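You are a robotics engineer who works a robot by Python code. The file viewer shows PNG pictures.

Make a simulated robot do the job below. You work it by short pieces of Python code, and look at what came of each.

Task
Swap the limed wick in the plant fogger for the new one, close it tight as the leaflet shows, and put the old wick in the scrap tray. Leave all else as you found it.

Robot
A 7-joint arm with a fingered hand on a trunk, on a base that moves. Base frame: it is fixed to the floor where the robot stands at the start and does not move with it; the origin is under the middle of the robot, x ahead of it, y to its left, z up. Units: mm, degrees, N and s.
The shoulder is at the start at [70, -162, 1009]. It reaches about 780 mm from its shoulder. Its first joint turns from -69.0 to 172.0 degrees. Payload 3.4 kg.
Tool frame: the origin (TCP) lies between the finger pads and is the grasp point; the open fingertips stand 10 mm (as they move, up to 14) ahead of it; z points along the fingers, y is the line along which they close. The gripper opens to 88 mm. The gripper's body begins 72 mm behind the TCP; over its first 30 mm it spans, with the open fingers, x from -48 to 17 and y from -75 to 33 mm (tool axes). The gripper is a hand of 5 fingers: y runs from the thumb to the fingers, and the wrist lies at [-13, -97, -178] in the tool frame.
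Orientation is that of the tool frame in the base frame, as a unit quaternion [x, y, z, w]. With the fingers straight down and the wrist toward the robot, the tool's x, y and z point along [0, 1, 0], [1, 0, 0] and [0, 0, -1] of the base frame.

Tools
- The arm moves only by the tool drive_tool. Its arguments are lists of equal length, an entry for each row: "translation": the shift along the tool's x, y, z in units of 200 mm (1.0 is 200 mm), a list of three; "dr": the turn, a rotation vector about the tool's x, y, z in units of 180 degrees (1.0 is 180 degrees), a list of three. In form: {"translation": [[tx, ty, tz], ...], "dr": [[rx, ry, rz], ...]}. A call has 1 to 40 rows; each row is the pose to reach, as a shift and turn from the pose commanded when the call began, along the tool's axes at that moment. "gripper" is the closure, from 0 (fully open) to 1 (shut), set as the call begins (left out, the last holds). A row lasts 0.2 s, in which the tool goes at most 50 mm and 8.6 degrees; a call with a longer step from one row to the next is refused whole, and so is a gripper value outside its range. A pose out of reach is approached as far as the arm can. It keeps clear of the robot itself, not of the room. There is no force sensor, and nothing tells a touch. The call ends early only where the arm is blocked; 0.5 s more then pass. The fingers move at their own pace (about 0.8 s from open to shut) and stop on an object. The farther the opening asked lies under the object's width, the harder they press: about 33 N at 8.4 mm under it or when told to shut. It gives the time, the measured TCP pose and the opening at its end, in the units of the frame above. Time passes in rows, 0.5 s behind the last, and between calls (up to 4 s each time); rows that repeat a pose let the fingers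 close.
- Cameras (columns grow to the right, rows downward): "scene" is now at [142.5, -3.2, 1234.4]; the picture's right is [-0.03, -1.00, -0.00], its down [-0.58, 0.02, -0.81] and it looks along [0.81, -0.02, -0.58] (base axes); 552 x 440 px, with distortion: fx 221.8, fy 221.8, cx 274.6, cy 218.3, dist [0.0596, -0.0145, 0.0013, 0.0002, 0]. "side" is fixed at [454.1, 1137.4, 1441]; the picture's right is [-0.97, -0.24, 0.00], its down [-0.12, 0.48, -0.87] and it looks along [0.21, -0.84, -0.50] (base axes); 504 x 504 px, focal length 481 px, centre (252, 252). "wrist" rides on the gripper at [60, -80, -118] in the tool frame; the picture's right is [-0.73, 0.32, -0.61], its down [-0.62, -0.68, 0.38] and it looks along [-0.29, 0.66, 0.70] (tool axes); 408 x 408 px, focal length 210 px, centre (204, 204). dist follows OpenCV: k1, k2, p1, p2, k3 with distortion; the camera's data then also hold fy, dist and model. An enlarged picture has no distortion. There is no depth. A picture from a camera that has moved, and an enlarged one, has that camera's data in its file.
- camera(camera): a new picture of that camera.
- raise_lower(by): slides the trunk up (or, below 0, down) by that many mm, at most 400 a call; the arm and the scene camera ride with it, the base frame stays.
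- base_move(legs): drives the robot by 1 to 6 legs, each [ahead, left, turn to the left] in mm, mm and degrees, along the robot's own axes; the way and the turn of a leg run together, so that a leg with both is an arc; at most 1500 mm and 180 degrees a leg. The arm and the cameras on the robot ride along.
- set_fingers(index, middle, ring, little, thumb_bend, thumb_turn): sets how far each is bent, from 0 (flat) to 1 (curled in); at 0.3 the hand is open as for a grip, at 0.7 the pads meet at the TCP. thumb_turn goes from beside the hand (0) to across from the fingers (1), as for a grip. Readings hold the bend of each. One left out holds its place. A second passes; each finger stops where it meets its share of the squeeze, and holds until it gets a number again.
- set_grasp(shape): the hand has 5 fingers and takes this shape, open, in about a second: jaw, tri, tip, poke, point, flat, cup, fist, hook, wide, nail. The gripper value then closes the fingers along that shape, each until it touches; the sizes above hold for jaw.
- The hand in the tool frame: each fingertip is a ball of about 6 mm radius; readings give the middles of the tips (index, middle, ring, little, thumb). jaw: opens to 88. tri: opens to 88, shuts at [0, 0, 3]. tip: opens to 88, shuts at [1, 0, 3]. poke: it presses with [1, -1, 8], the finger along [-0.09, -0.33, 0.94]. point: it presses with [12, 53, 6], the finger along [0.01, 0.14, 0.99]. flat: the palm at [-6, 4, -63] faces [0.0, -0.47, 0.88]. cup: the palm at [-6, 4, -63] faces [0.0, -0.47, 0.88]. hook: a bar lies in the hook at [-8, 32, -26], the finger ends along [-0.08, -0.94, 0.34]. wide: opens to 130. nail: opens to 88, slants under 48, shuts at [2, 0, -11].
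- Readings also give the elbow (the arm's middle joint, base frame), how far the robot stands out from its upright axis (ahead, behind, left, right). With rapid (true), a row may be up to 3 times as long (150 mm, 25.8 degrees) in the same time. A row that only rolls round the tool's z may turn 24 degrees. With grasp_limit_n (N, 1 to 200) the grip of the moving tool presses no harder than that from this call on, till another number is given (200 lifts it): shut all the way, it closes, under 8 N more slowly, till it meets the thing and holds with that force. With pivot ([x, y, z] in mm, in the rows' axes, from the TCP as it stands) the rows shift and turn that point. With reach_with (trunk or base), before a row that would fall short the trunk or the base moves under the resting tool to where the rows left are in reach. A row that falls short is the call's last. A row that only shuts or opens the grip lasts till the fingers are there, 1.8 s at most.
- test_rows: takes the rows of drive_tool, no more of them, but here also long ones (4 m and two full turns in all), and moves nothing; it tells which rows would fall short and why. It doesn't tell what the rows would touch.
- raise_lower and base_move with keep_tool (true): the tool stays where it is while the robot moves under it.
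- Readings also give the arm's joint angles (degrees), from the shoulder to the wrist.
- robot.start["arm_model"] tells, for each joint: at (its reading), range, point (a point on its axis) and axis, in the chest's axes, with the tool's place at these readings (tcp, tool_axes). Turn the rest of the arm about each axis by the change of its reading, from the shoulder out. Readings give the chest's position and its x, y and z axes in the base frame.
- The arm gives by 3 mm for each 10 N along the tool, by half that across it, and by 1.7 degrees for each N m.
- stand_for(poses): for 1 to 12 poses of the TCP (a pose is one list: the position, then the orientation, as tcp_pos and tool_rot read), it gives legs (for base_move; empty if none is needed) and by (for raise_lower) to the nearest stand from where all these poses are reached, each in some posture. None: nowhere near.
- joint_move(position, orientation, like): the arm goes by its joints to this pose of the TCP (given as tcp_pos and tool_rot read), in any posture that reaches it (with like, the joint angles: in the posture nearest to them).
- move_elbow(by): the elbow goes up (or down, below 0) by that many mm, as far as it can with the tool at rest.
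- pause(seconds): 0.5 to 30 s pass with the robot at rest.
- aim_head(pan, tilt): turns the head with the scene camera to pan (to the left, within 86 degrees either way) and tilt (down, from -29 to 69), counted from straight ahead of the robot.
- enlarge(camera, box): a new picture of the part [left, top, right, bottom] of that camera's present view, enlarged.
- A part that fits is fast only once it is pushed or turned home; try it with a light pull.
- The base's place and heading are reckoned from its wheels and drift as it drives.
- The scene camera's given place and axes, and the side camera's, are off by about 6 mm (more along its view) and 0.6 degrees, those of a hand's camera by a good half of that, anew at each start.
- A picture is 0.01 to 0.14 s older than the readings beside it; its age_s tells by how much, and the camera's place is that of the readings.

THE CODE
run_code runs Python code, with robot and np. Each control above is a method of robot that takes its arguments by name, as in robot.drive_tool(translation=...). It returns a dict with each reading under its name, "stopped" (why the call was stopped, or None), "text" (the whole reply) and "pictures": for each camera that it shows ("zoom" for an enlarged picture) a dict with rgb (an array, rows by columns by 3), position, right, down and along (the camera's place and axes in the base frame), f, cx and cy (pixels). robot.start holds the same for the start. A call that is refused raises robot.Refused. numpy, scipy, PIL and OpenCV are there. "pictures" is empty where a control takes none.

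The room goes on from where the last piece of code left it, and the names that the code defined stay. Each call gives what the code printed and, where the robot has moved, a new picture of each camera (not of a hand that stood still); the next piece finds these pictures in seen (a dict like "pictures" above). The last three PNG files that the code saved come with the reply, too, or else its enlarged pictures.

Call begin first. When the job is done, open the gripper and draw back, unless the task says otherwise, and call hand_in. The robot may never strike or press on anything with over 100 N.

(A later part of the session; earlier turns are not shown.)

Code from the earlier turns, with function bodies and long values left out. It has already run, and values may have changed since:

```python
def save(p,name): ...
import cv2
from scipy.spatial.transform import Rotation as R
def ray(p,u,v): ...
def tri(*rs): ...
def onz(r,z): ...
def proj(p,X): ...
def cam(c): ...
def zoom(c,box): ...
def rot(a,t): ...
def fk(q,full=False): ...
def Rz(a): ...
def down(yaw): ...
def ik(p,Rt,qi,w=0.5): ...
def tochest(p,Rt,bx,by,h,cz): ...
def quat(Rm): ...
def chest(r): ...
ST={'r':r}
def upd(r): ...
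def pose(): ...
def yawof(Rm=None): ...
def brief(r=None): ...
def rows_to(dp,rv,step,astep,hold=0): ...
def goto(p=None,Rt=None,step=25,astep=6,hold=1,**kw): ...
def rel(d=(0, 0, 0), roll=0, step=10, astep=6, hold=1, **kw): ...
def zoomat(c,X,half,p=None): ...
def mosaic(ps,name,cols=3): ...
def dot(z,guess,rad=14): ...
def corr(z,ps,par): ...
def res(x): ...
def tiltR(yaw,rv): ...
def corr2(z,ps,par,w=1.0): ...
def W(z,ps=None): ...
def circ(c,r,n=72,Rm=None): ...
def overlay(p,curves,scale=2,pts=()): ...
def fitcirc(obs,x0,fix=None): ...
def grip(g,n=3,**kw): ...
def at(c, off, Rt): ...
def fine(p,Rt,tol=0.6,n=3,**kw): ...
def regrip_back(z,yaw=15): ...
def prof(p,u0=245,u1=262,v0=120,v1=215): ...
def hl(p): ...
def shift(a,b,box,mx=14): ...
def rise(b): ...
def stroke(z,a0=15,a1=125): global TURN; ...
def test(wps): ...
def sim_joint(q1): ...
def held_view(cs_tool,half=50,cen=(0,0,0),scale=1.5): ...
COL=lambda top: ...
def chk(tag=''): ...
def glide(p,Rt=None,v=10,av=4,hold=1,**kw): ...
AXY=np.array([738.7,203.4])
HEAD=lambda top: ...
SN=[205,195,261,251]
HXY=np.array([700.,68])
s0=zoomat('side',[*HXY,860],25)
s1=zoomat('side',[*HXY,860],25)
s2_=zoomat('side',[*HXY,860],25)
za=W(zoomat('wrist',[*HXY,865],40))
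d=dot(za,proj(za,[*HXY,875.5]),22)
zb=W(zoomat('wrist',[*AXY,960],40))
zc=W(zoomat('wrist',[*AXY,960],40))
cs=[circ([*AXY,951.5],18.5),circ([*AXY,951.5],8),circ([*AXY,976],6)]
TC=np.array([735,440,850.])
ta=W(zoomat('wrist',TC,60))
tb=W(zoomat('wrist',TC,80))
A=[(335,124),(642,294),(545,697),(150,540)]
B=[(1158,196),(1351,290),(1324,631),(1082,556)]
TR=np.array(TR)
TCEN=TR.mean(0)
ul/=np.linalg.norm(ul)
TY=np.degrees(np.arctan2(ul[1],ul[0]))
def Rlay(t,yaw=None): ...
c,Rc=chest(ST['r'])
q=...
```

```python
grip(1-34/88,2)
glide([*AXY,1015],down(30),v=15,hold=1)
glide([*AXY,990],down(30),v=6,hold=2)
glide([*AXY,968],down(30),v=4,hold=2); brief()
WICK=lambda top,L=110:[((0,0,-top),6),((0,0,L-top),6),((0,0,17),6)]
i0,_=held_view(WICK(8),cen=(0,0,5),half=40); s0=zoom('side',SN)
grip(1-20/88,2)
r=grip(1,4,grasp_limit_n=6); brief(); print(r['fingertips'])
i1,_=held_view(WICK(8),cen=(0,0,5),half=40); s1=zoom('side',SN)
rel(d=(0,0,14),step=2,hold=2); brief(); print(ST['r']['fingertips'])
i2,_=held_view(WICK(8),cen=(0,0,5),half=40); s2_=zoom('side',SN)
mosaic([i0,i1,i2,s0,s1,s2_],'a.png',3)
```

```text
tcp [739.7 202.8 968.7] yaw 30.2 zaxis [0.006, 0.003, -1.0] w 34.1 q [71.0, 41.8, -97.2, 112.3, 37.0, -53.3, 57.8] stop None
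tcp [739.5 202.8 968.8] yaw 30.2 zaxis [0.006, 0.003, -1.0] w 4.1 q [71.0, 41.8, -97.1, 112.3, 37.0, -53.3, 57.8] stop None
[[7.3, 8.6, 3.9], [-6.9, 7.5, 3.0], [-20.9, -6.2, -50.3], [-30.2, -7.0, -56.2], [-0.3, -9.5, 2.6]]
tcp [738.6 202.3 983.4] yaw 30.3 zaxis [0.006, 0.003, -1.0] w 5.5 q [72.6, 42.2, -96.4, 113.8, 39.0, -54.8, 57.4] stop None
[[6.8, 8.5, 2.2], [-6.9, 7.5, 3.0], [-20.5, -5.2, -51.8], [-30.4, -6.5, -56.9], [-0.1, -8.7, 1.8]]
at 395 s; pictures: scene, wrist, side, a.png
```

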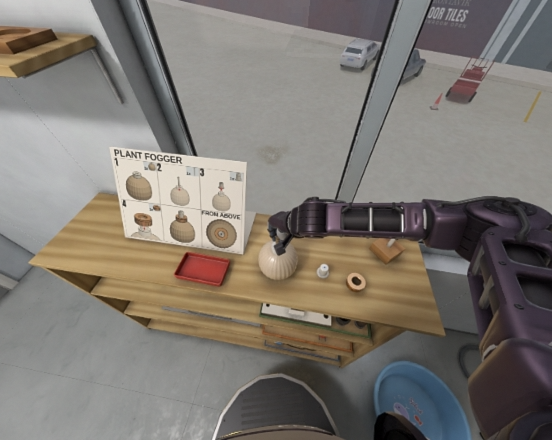

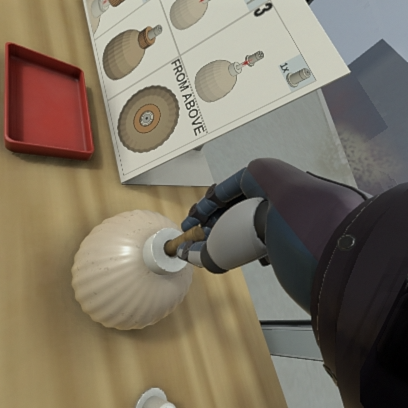

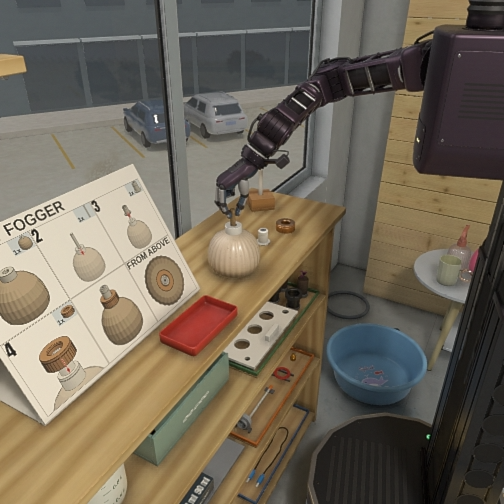

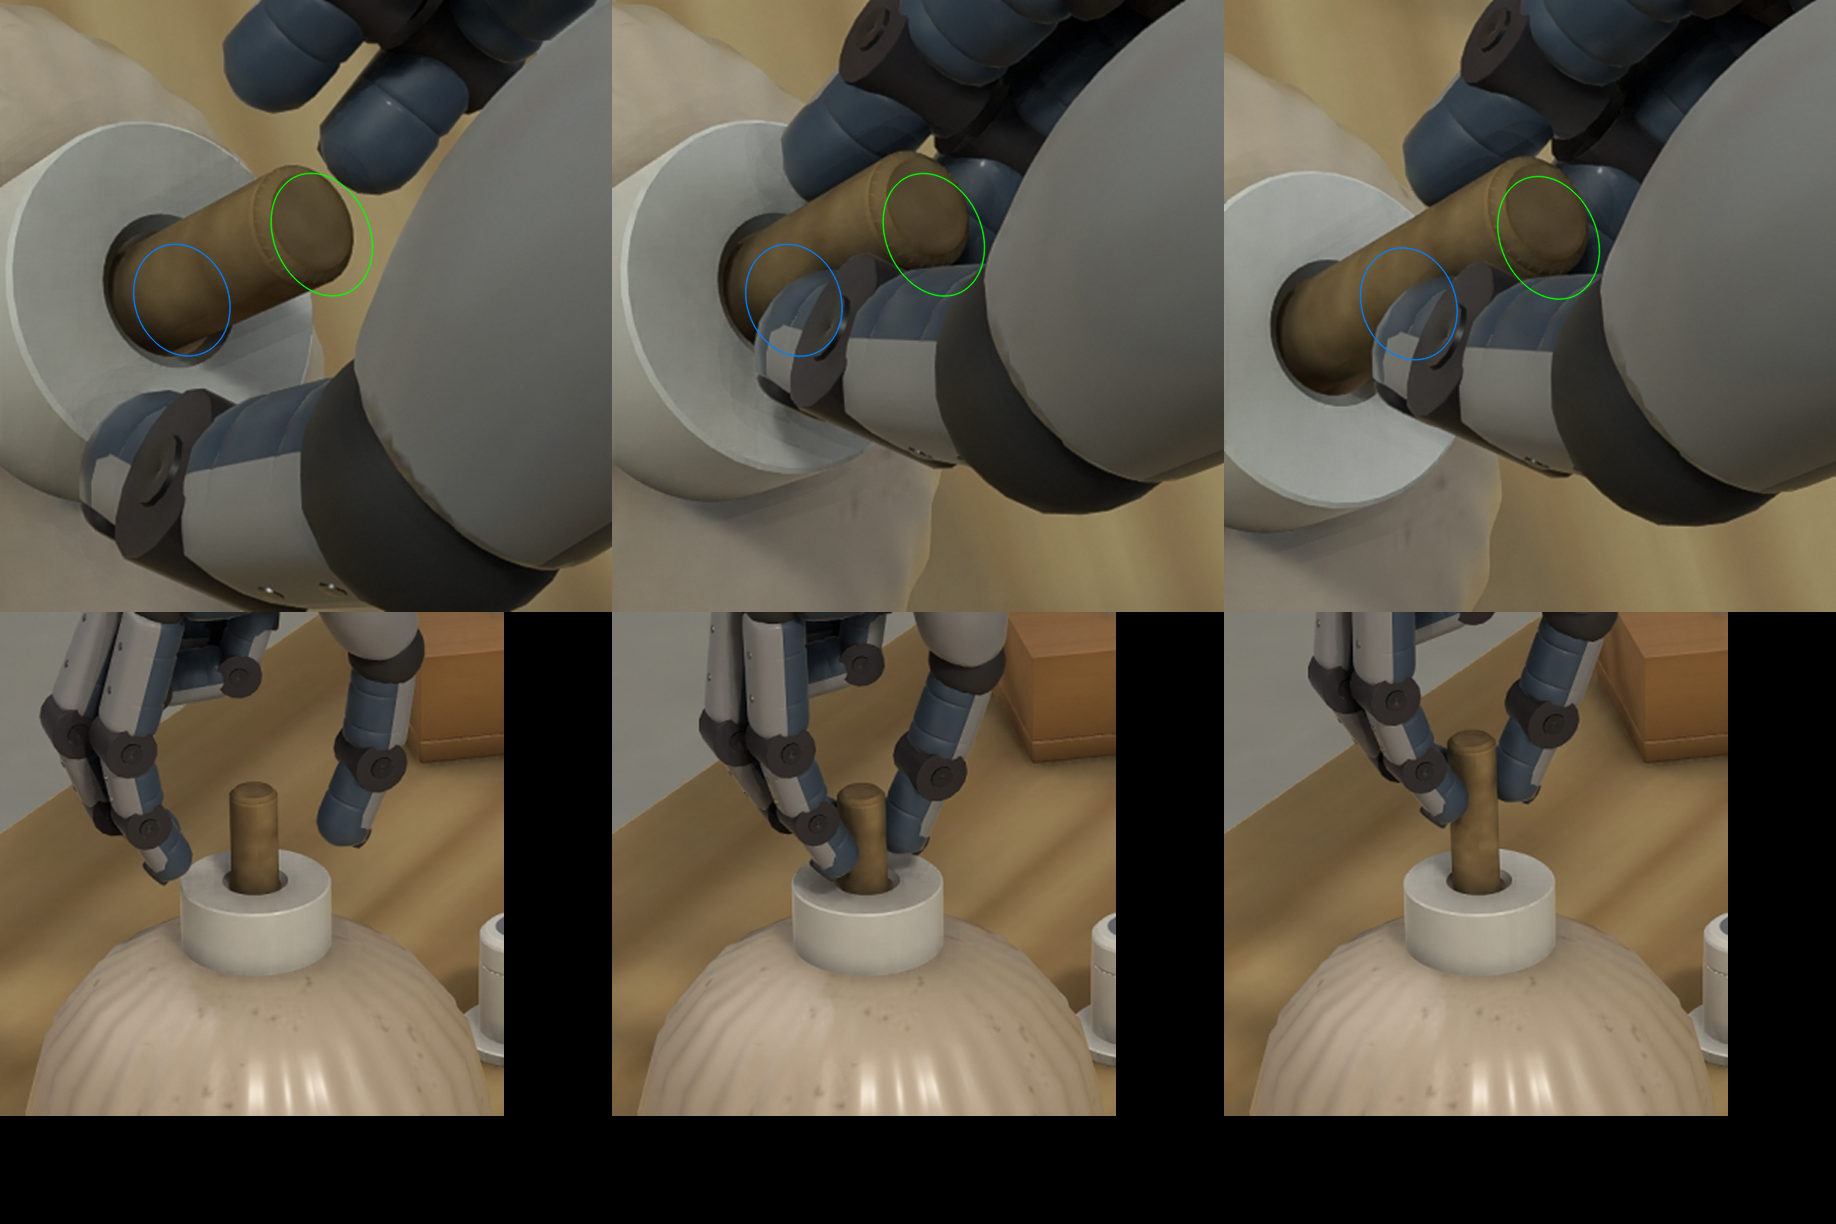

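```python
SW=[188,160,278,250]
rel(d=(0,0,45),step=3,hold=1); brief(); s0=zoom('side',SW)
rel(d=(0,0,30),step=3,hold=1); brief(); s1=zoom('side',SW)
rel(d=(0,0,25),step=3,hold=2); brief(); s2_=zoom('side',SW)
i2,zw=held_view(WICK(8),cen=(0,0,45),half=55)
mosaic([s0,s1,s2_,i2],'a.png',2)
```

```text
tcp [ 739.5  202.2 1027.9] yaw 30.3 zaxis [0.006, 0.003, -1.0] w 5.7 q [77.6, 43.5, -93.9, 117.4, 45.8, -58.8, 55.5] stop None
tcp [ 739.2  204.  1056.6] yaw 30.3 zaxis [0.006, 0.003, -1.0] w 5.6 q [82.2, 44.0, -93.5, 119.2, 50.5, -60.7, 55.3] stop None
tcp [ 738.7  202.4 1082.3] yaw 30.2 zaxis [0.006, 0.003, -1.0] w 5.6 q [85.0, 44.4, -91.8, 120.2, 54.6, -62.8, 54.3] stop None
at 403 s; pictures: scene, wrist, side, a.png
```

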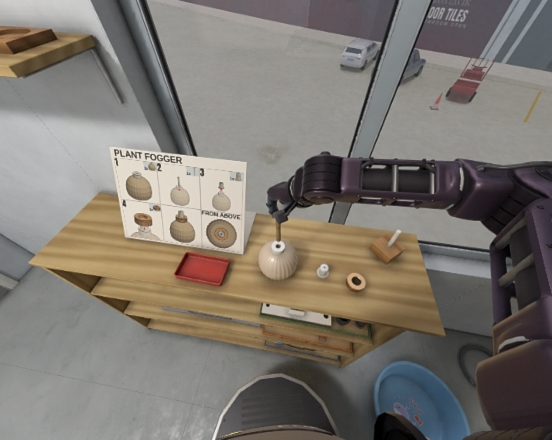

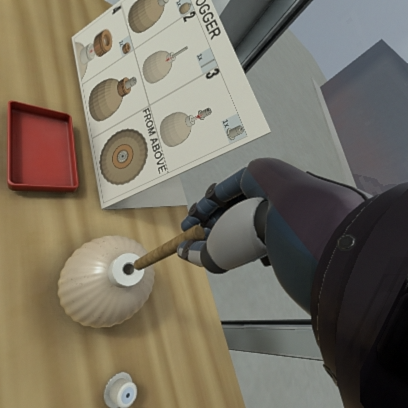

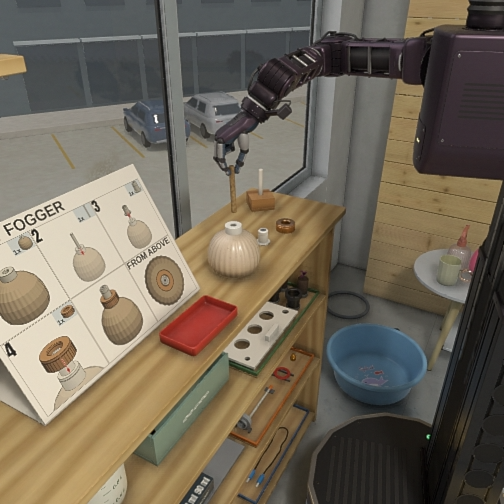

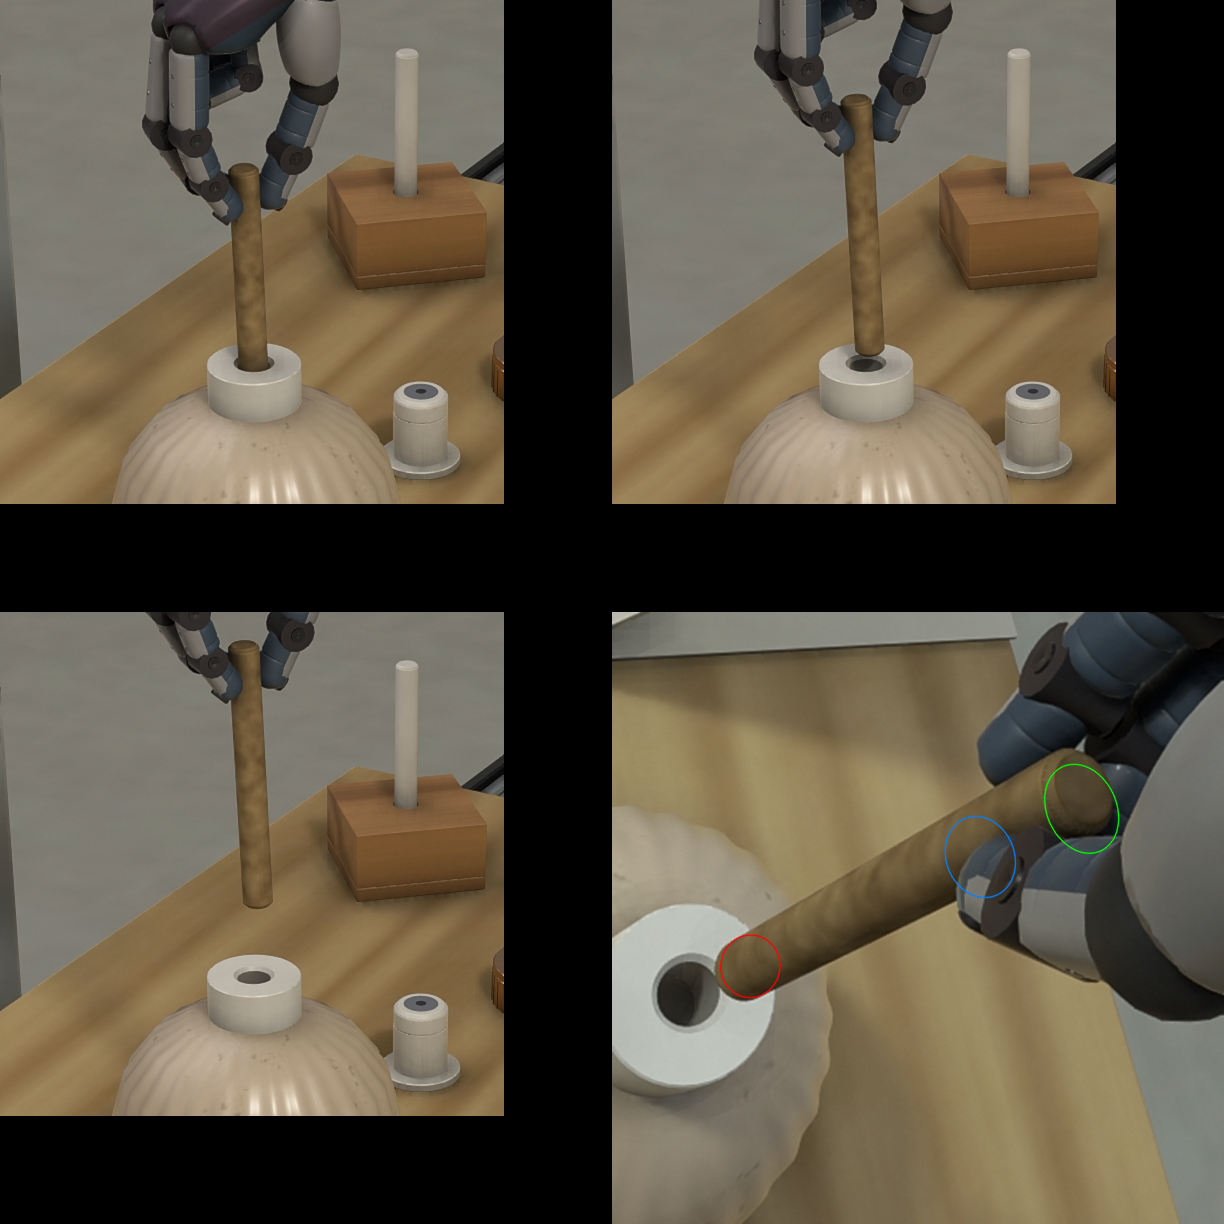

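```python
def Rroll(yaw,t): return down(yaw)@R.from_rotvec(np.radians([0,t,0])).as_matrix()
def tippose(tip,yaw,t):
    Rt=Rroll(yaw,t); return np.array(tip,float)-Rt[:,2]*101,Rt
tipE=TCEN+ul*47
wps=[tippose([728,400,960],25,0),tippose([745,452,885],10,25),tippose([*tipE[:2],870],-17,50),tippose([*tipE[:2],854],-17,62)]
test(wps)
c,Rc=chest(ST['r']); q=np.array(ST['r']['joint angles'])
for p,Rt in wps:
    q,e=ik(Rc.T@(p-c),Rc.T@Rt,q); pts=fk(q,True)[2]
    print('tcp',p,'wrist',p+Rt@[-13,-97,-178],'cam',p+Rt@[60,-80,-118],'edge',p+Rt@[-48,20,-50],p+Rt@[-48,33,-100],p+Rt@[-48,-30,-100],q.round(0),round(e,1),'elbow',Rc@pts[3]+c)
```

```text
every row is in reach
fingertips at the last pose, as now bent (base frame): [[741.0, 400.0, 906.0], [735.0, 395.0, 893.0], [708.0, 343.0, 908.0], [705.0, 336.0, 901.0], [721.0, 402.0, 900.0]]
tcp [ 728.  400. 1061.] wrist [ 645.58  347.22 1239.  ] cam [ 630.14  420.57 1179.  ] edge [ 766.41  364.95 1111.  ] [ 778.19  370.44 1161.  ] [ 721.1   343.82 1161.  ] [  98.    3. -110.  100.   54.  -62.   87.] 0.0 elbow [ 639.61  100.78 1328.17]
tcp [752.41 409.96 976.54] wrist [ 671.99  307.43 1132.37] cam [ 672.84  400.51 1108.84] edge [ 783.33  349.79 1001.57] [ 799.8   331.23 1046.88] [ 737.76  320.29 1046.88] [ 65.  12. -90.  92.  30. -56.  92.] 0.0 elbow [ 609.38   54.94 1164.76]
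tcp [732.37 408.76 934.92] wrist [ 597.3   298.73 1039.38] cam [ 640.71  382.59 1056.73] edge [731.27 336.78 930.29] [732.51 296.35 962.43] [672.26 314.77 962.43] [ 21.   7. -58.  96. -13. -52. 104.] 0.0 elbow [ 457.78   78.17 1014.55]
tcp [728.91 397.47 901.42] wrist [588.42 269.7  973.5 ] cam [ 630.18  348.16 1009.79] edge [728.54 327.86 882.51] [728.07 281.84 905.98] [667.82 300.26 905.98] [ 10.   5. -46.  88. -18. -27. 103.] 0.0 elbow [403.35  85.22 995.84]
at 403 s; pictures: scene, wrist, side
```

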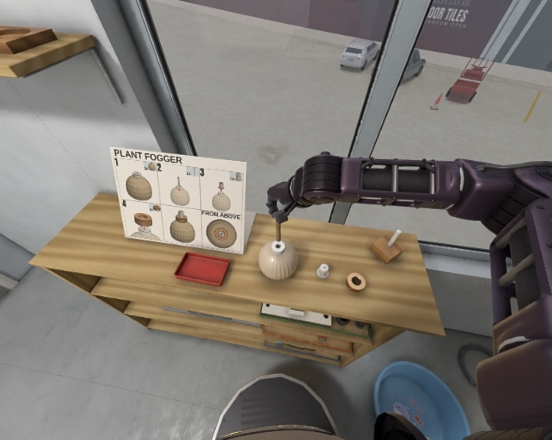

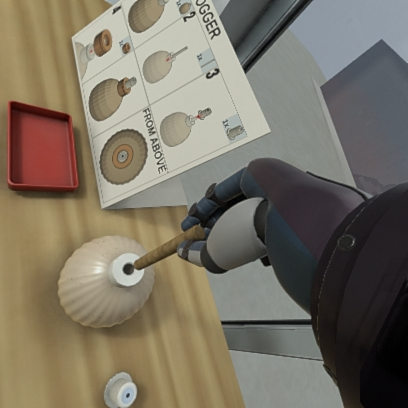

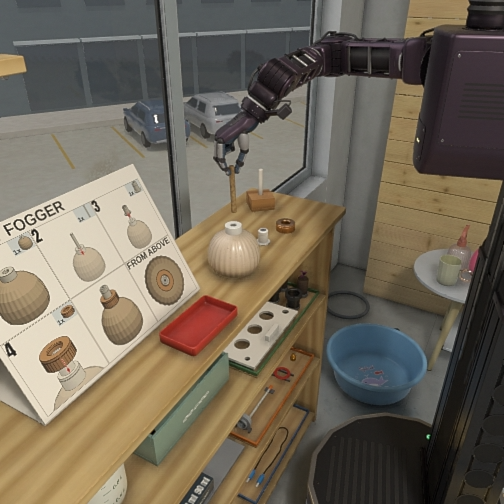

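```python
IM=[]
for p,Rt in wps[:3]:
    r=glide(p,Rt,v=8,av=2.5); brief(); print(r['elbow'])
    IM.append(zoom('side',[150,190,300,360]))
    if not 2.5<r['width']<9: break
i2,zw=held_view(WICK(8),cen=(0,0,45),half=65)
mosaic(IM+[i2],'a.png',2)
```

```text
tcp [ 729.   400.4 1060.5] yaw 25.1 zaxis [-0.001, -0.002, -1.0] w 3.5 q [88.0, 6.0, -98.0, 100.1, 50.0, -71.9, 78.2] stop None
[640.0, 89.8, 1275.7]
tcp [753.8 408.8 975.6] yaw 9.6 zaxis [-0.071, 0.413, -0.908] w 4.4 q [70.2, 12.0, -95.9, 93.3, 32.6, -54.3, 97.9] stop None
[618.6, 59.7, 1179.6]
tcp [730.3 410.  937.8] yaw -16.8 zaxis [0.22, 0.738, -0.639] w 5.3 q [43.7, 14.2, -85.8, 97.3, -10.0, -58.3, 135.0] stop None
[541.3, 46.8, 1067.1]
at 417 s; pictures: scene, wrist, side, a.png
```

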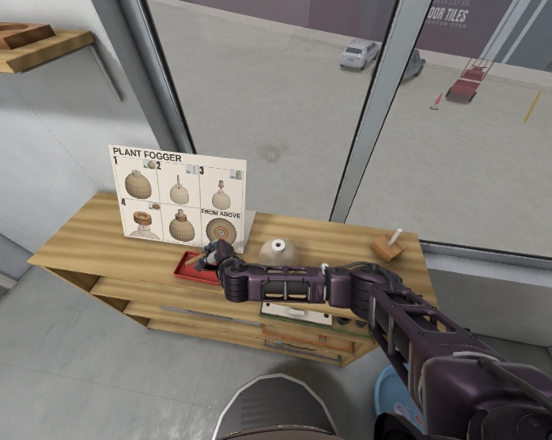

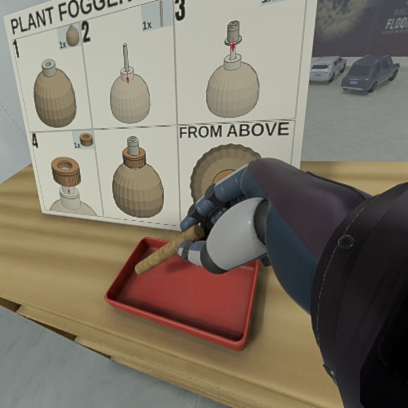

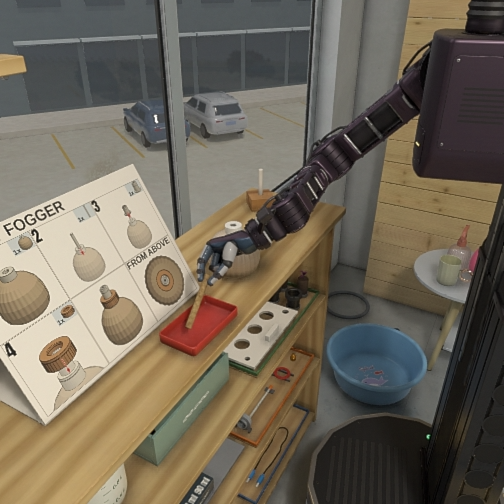

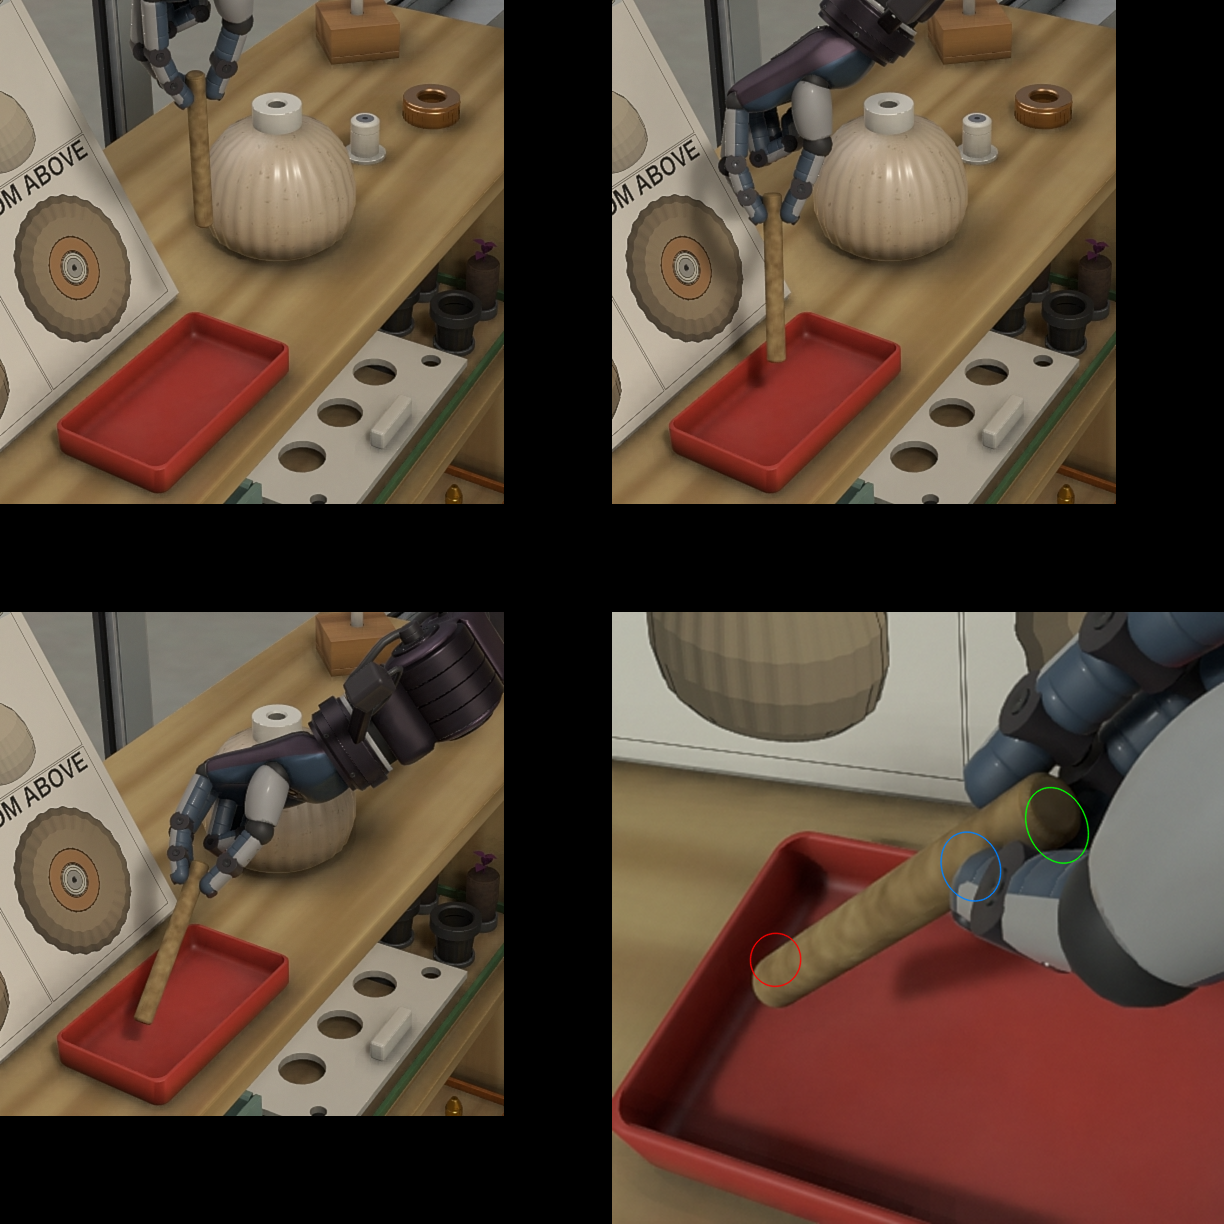

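```python
tipE=TCEN+ul*54
p,Rt=tippose([*tipE[:2],853],-17,64)
r=glide(p,Rt,v=5,av=2,hold=2); brief(); print(r['elbow'])
s0=zoom('side',[150,230,280,360]); i0,_=held_view([],cen=(0,0,45),half=90)
grip(1-26/88,5); brief()
s1=zoom('side',[150,230,280,360]); i1,_=held_view([],cen=(0,0,45),half=90)
mosaic([s0,i0,s1,i1],'a.png',2)
```

```text
tcp [730.3 403.4 896. ] yaw -16.7 zaxis [0.26, 0.859, -0.44] w 4.8 q [27.3, 14.0, -73.4, 86.1, -35.0, -35.3, 147.2] stop None
[476.0, 44.6, 1023.2]
tcp [730.3 403.3 895.9] yaw -16.8 zaxis [0.261, 0.859, -0.44] w 26.2 q [27.3, 14.1, -73.4, 86.1, -35.0, -35.4, 147.2] stop None
at 421 s; pictures: scene, wrist, side, a.png
```

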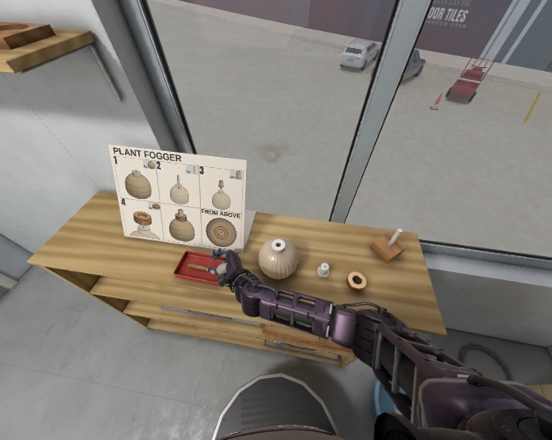

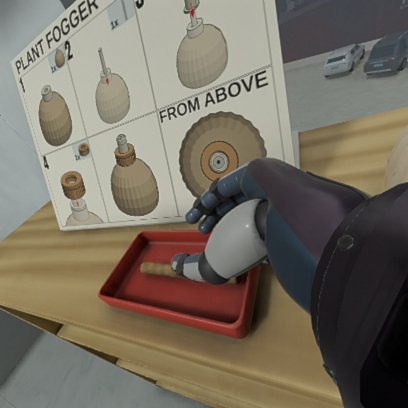

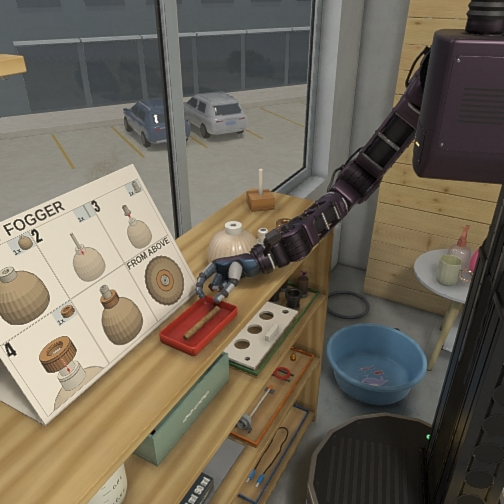

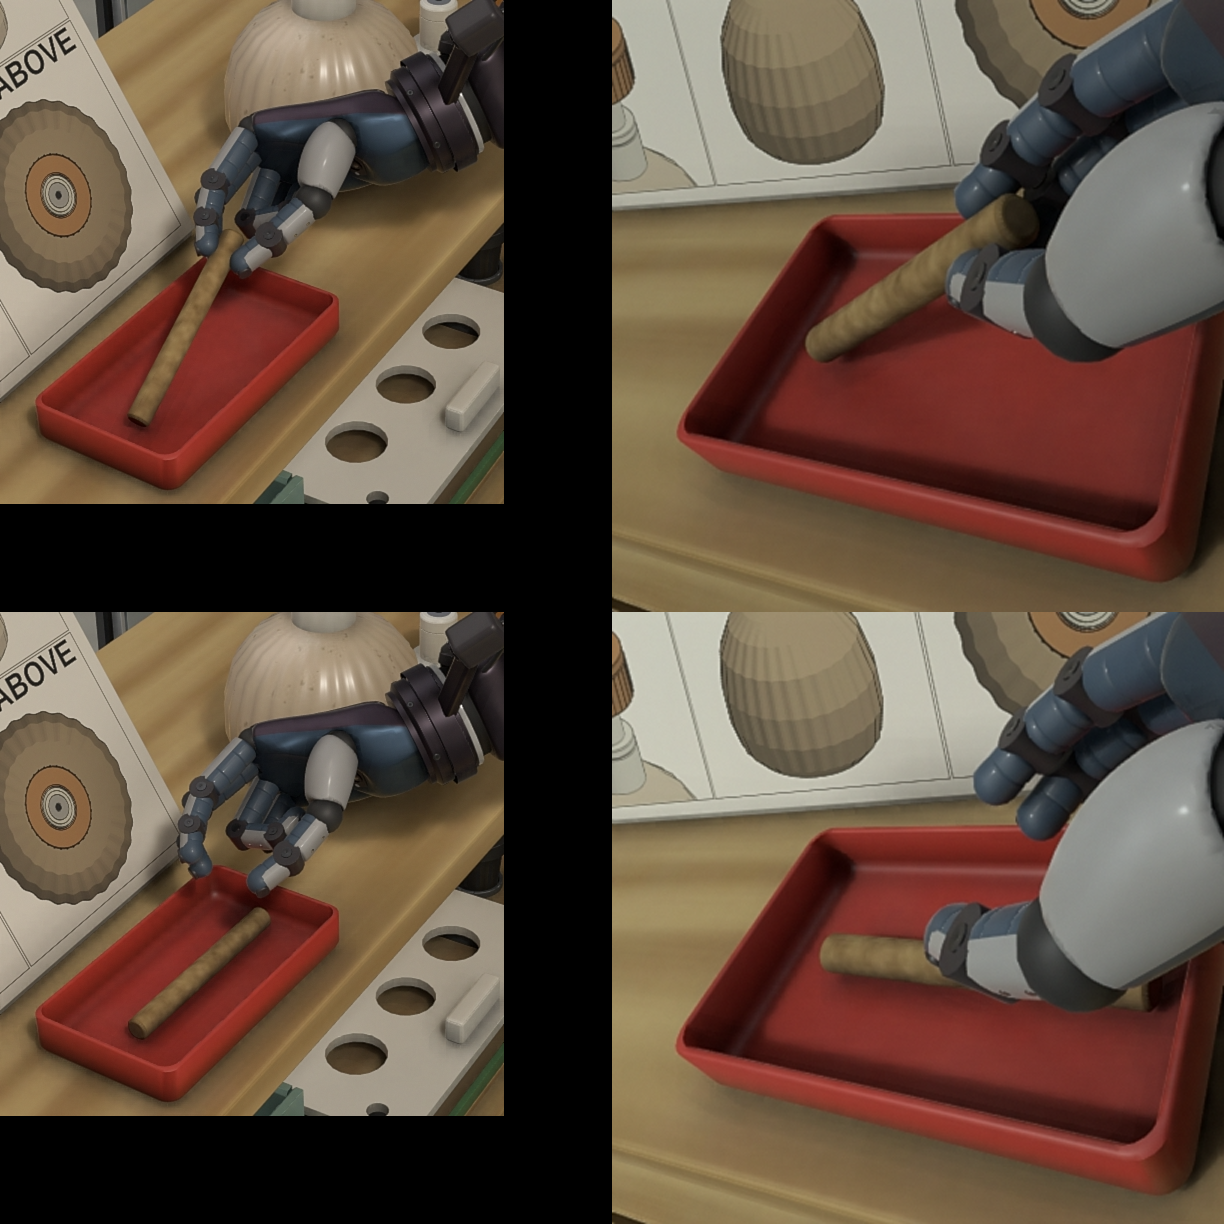

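```python
for p,Rt in wps[2::-1]:
    r=glide(p+[0,0,10],Rt,v=15,av=5); brief()
grip(1-36/88,2)
glide([*AXY,1050],down(30),v=15,hold=2)
NK=[]
for yaw in (30,90):
    glide([*AXY,1005],down(yaw),v=10,av=7,hold=2); brief()
    NK.append(W(zoomat('wrist',[*AXY,951.5],34)))
cs=[circ([*AXY,951.5],18.5),circ([*AXY,951.5],8.2),circ([*AXY,950],6.8)]
mosaic([overlay(z,cs,2) for z in NK],'a.png')
```

```text
tcp [732.7 409.6 944.2] yaw -17.4 zaxis [0.231, 0.73, -0.643] w 26.2 q [38.7, 13.5, -78.2, 98.7, -9.8, -59.2, 126.6] stop None
tcp [752.7 409.4 986.2] yaw 10.1 zaxis [-0.078, 0.417, -0.905] w 26.2 q [65.7, 12.8, -88.6, 94.1, 32.9, -57.4, 91.0] stop None
tcp [ 727.5  400.5 1071.6] yaw 24.8 zaxis [-0.001, -0.002, -1.0] w 26.2 q [91.1, 6.1, -98.9, 100.8, 52.7, -71.1, 79.2] stop None
tcp [ 739.   203.7 1006.9] yaw 30.3 zaxis [-0.002, 0.004, -1.0] w 36.0 q [83.4, 41.9, -105.2, 115.7, 43.3, -52.1, 61.9] stop None
tcp [ 738.1  203.  1004.1] yaw 89.9 zaxis [0.008, -0.0, -1.0] w 36.0 q [84.9, 39.1, -105.5, 93.0, 113.8, -43.3, -50.8] stop None
at 438 s; pictures: scene, wrist, side, a.png
```

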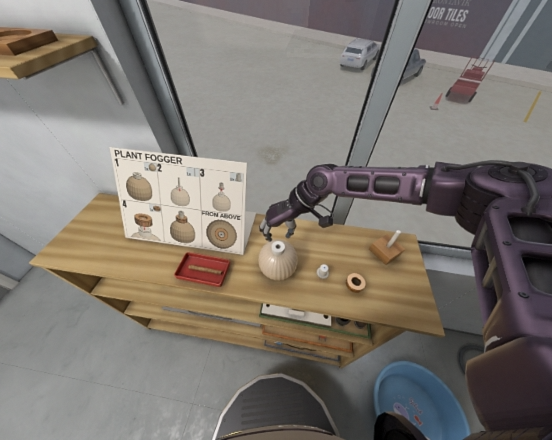

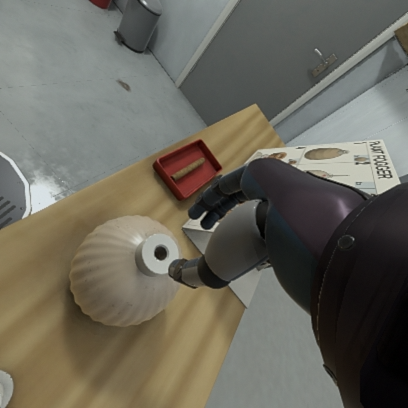

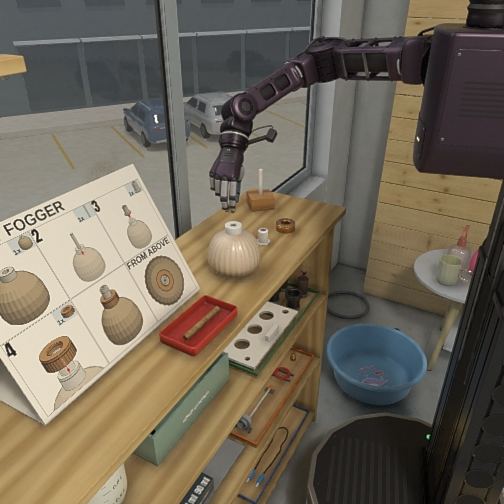

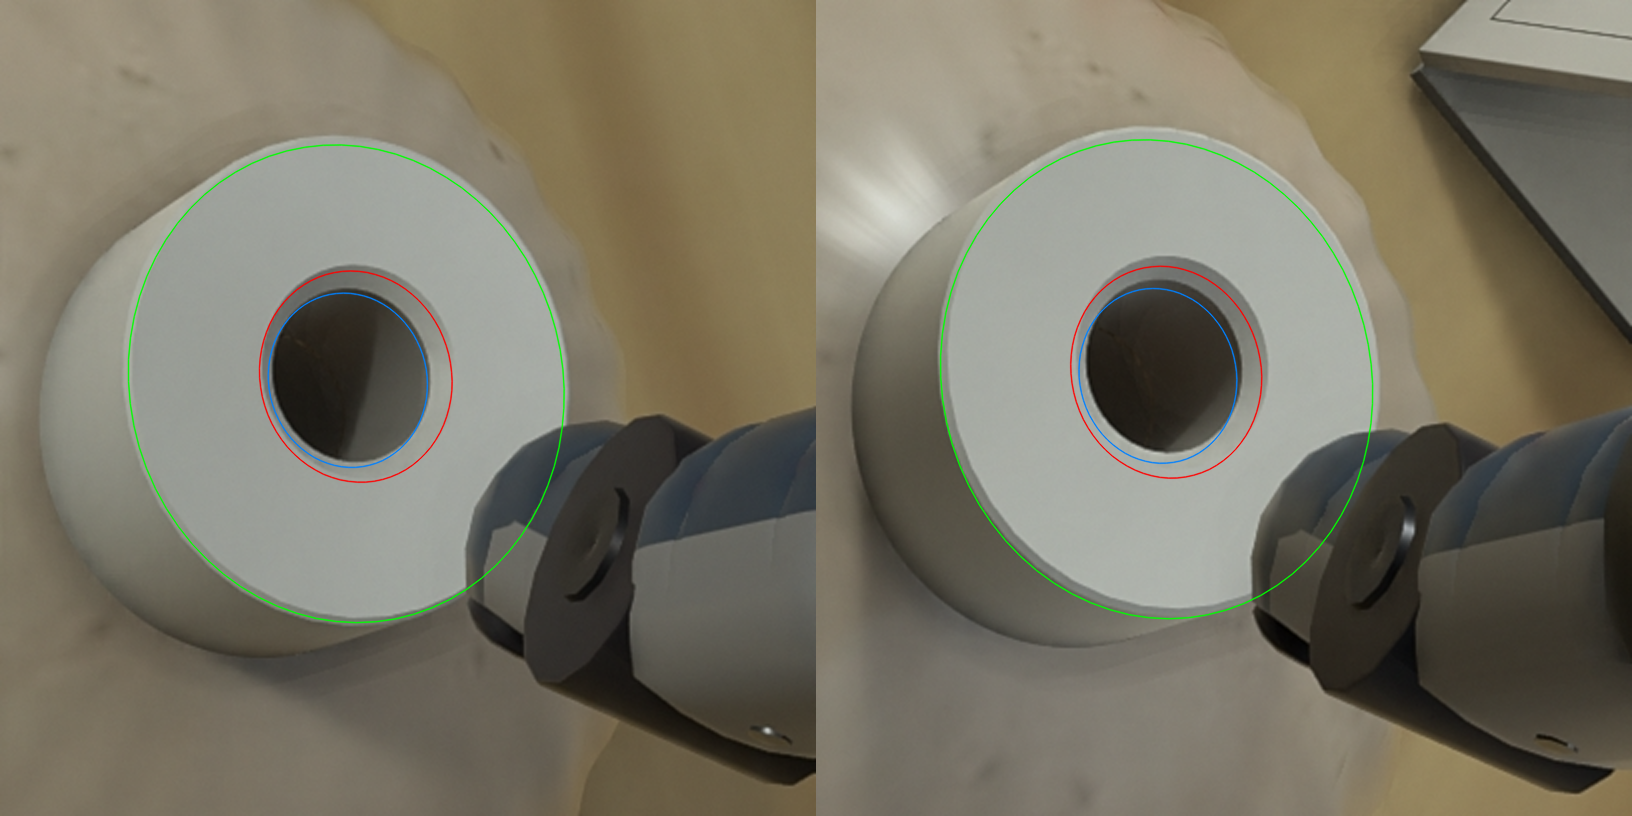

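```python
AXY=np.array([738.9,203.6])
NXY=np.array([759.9,-155.2])
glide([*AXY,1020],down(60),v=15,av=8,hold=0)
glide([*NXY,1005],down(30),v=20,av=7,hold=2); brief()
za=W(zoomat('wrist',[*NXY,953],34))
glide([*NXY,970],down(30),v=6,hold=2); brief()
zb=W(zoomat('wrist',[*NXY,953],34))
cs=[circ([*NXY,953],5),circ([*NXY,952],6),circ([*NXY,925],6)]
mosaic([overlay(z,cs,1.5) for z in (za,zb)],'a.png')
```

```text
tcp [ 758.6 -154.7 1006.1] yaw 30.0 zaxis [-0.001, -0.006, -1.0] w 36.0 q [87.5, 74.8, -110.5, 79.1, 119.6, -36.2, -42.8] stop None
tcp [ 760.9 -156.9  969.7] yaw 30.0 zaxis [0.0, 0.004, -1.0] w 36.0 q [79.6, 72.0, -108.0, 74.1, 126.5, -32.8, -50.6] stop None
at 447 s; pictures: scene, wrist, side, a.png
```

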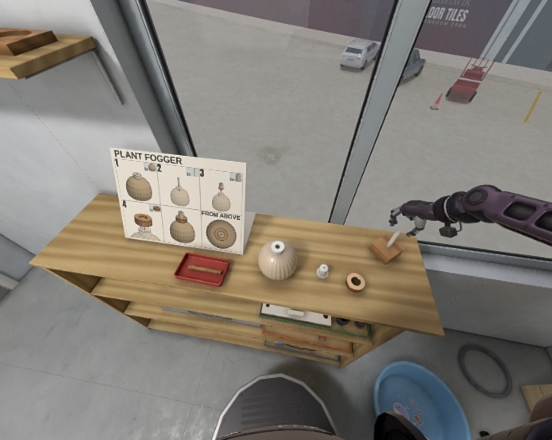

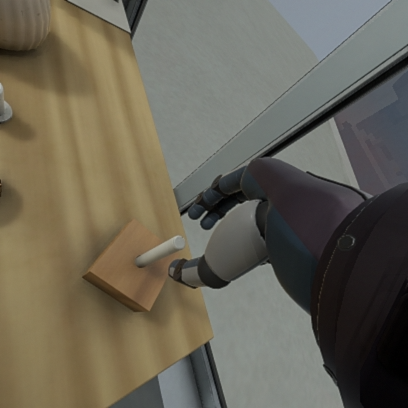

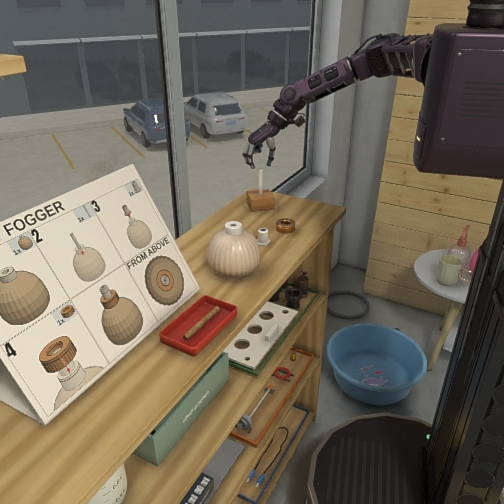

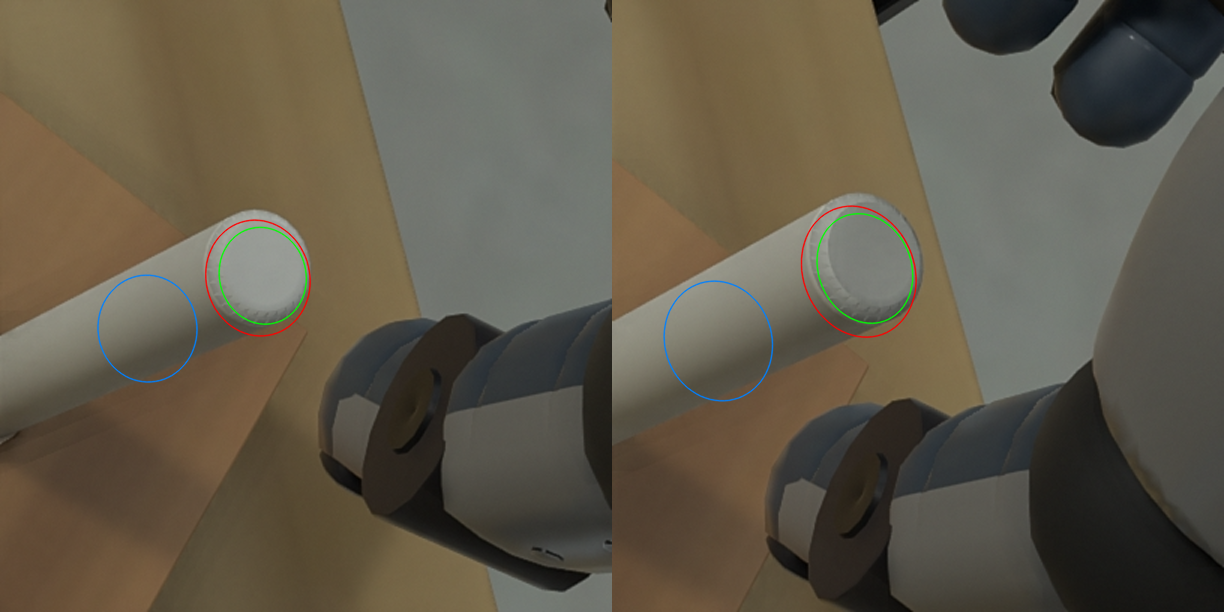

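```python
glide([760.2,-155.4,945],down(30),v=4,hold=2); brief()
i0,_=held_view(WICK(8),cen=(0,0,5),half=40)
grip(1-20/88,2)
r=grip(1,4,grasp_limit_n=6); brief(); print(r['fingertips'])
i1,_=held_view(WICK(8),cen=(0,0,5),half=40)
rel(d=(0,0,20),step=2,hold=1); brief()
s0=zoomat('side',[*NXY,920],35)
rel(d=(0,0,35),step=3,hold=2); brief(); print(ST['r']['fingertips'])
s1=zoomat('side',[*NXY,920],35)
i2,_=held_view(WICK(8),cen=(0,0,45),half=55)
mosaic([i0,i1,i2,s0,s1],'a.png',3)
```

```text
tcp [ 759.9 -154.4  946. ] yaw 30.0 zaxis [-0.0, -0.004, -1.0] w 36.0 q [80.2, 70.0, -113.4, 72.6, 132.3, -29.0, -55.2] stop None
tcp [ 759.9 -154.4  946. ] yaw 30.0 zaxis [-0.0, -0.004, -1.0] w 4.3 q [80.2, 70.0, -113.4, 72.6, 132.4, -29.0, -55.2] stop None
[[8.0, 9.6, 3.8], [-9.3, 5.1, 3.2], [-20.2, -6.1, -52.1], [-29.9, -6.6, -57.0], [-0.2, -7.2, 2.2]]
tcp [ 759.2 -154.   965.7] yaw 30.0 zaxis [0.0, -0.007, -1.0] w 3.5 q [84.3, 71.6, -114.3, 75.2, 128.0, -30.9, -50.5] stop None
tcp [ 759.3 -154.5 1001.8] yaw 30.0 zaxis [-0.0, -0.004, -1.0] w 3.6 q [90.1, 74.3, -114.2, 78.6, 121.9, -35.4, -44.2] stop None
[[6.2, 9.1, 3.4], [-8.2, 5.8, 3.5], [-21.7, -4.2, -55.0], [-30.8, -4.7, -58.8], [-0.1, -8.8, 3.2]]
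at 458 s; pictures: scene, wrist, side, a.png
```

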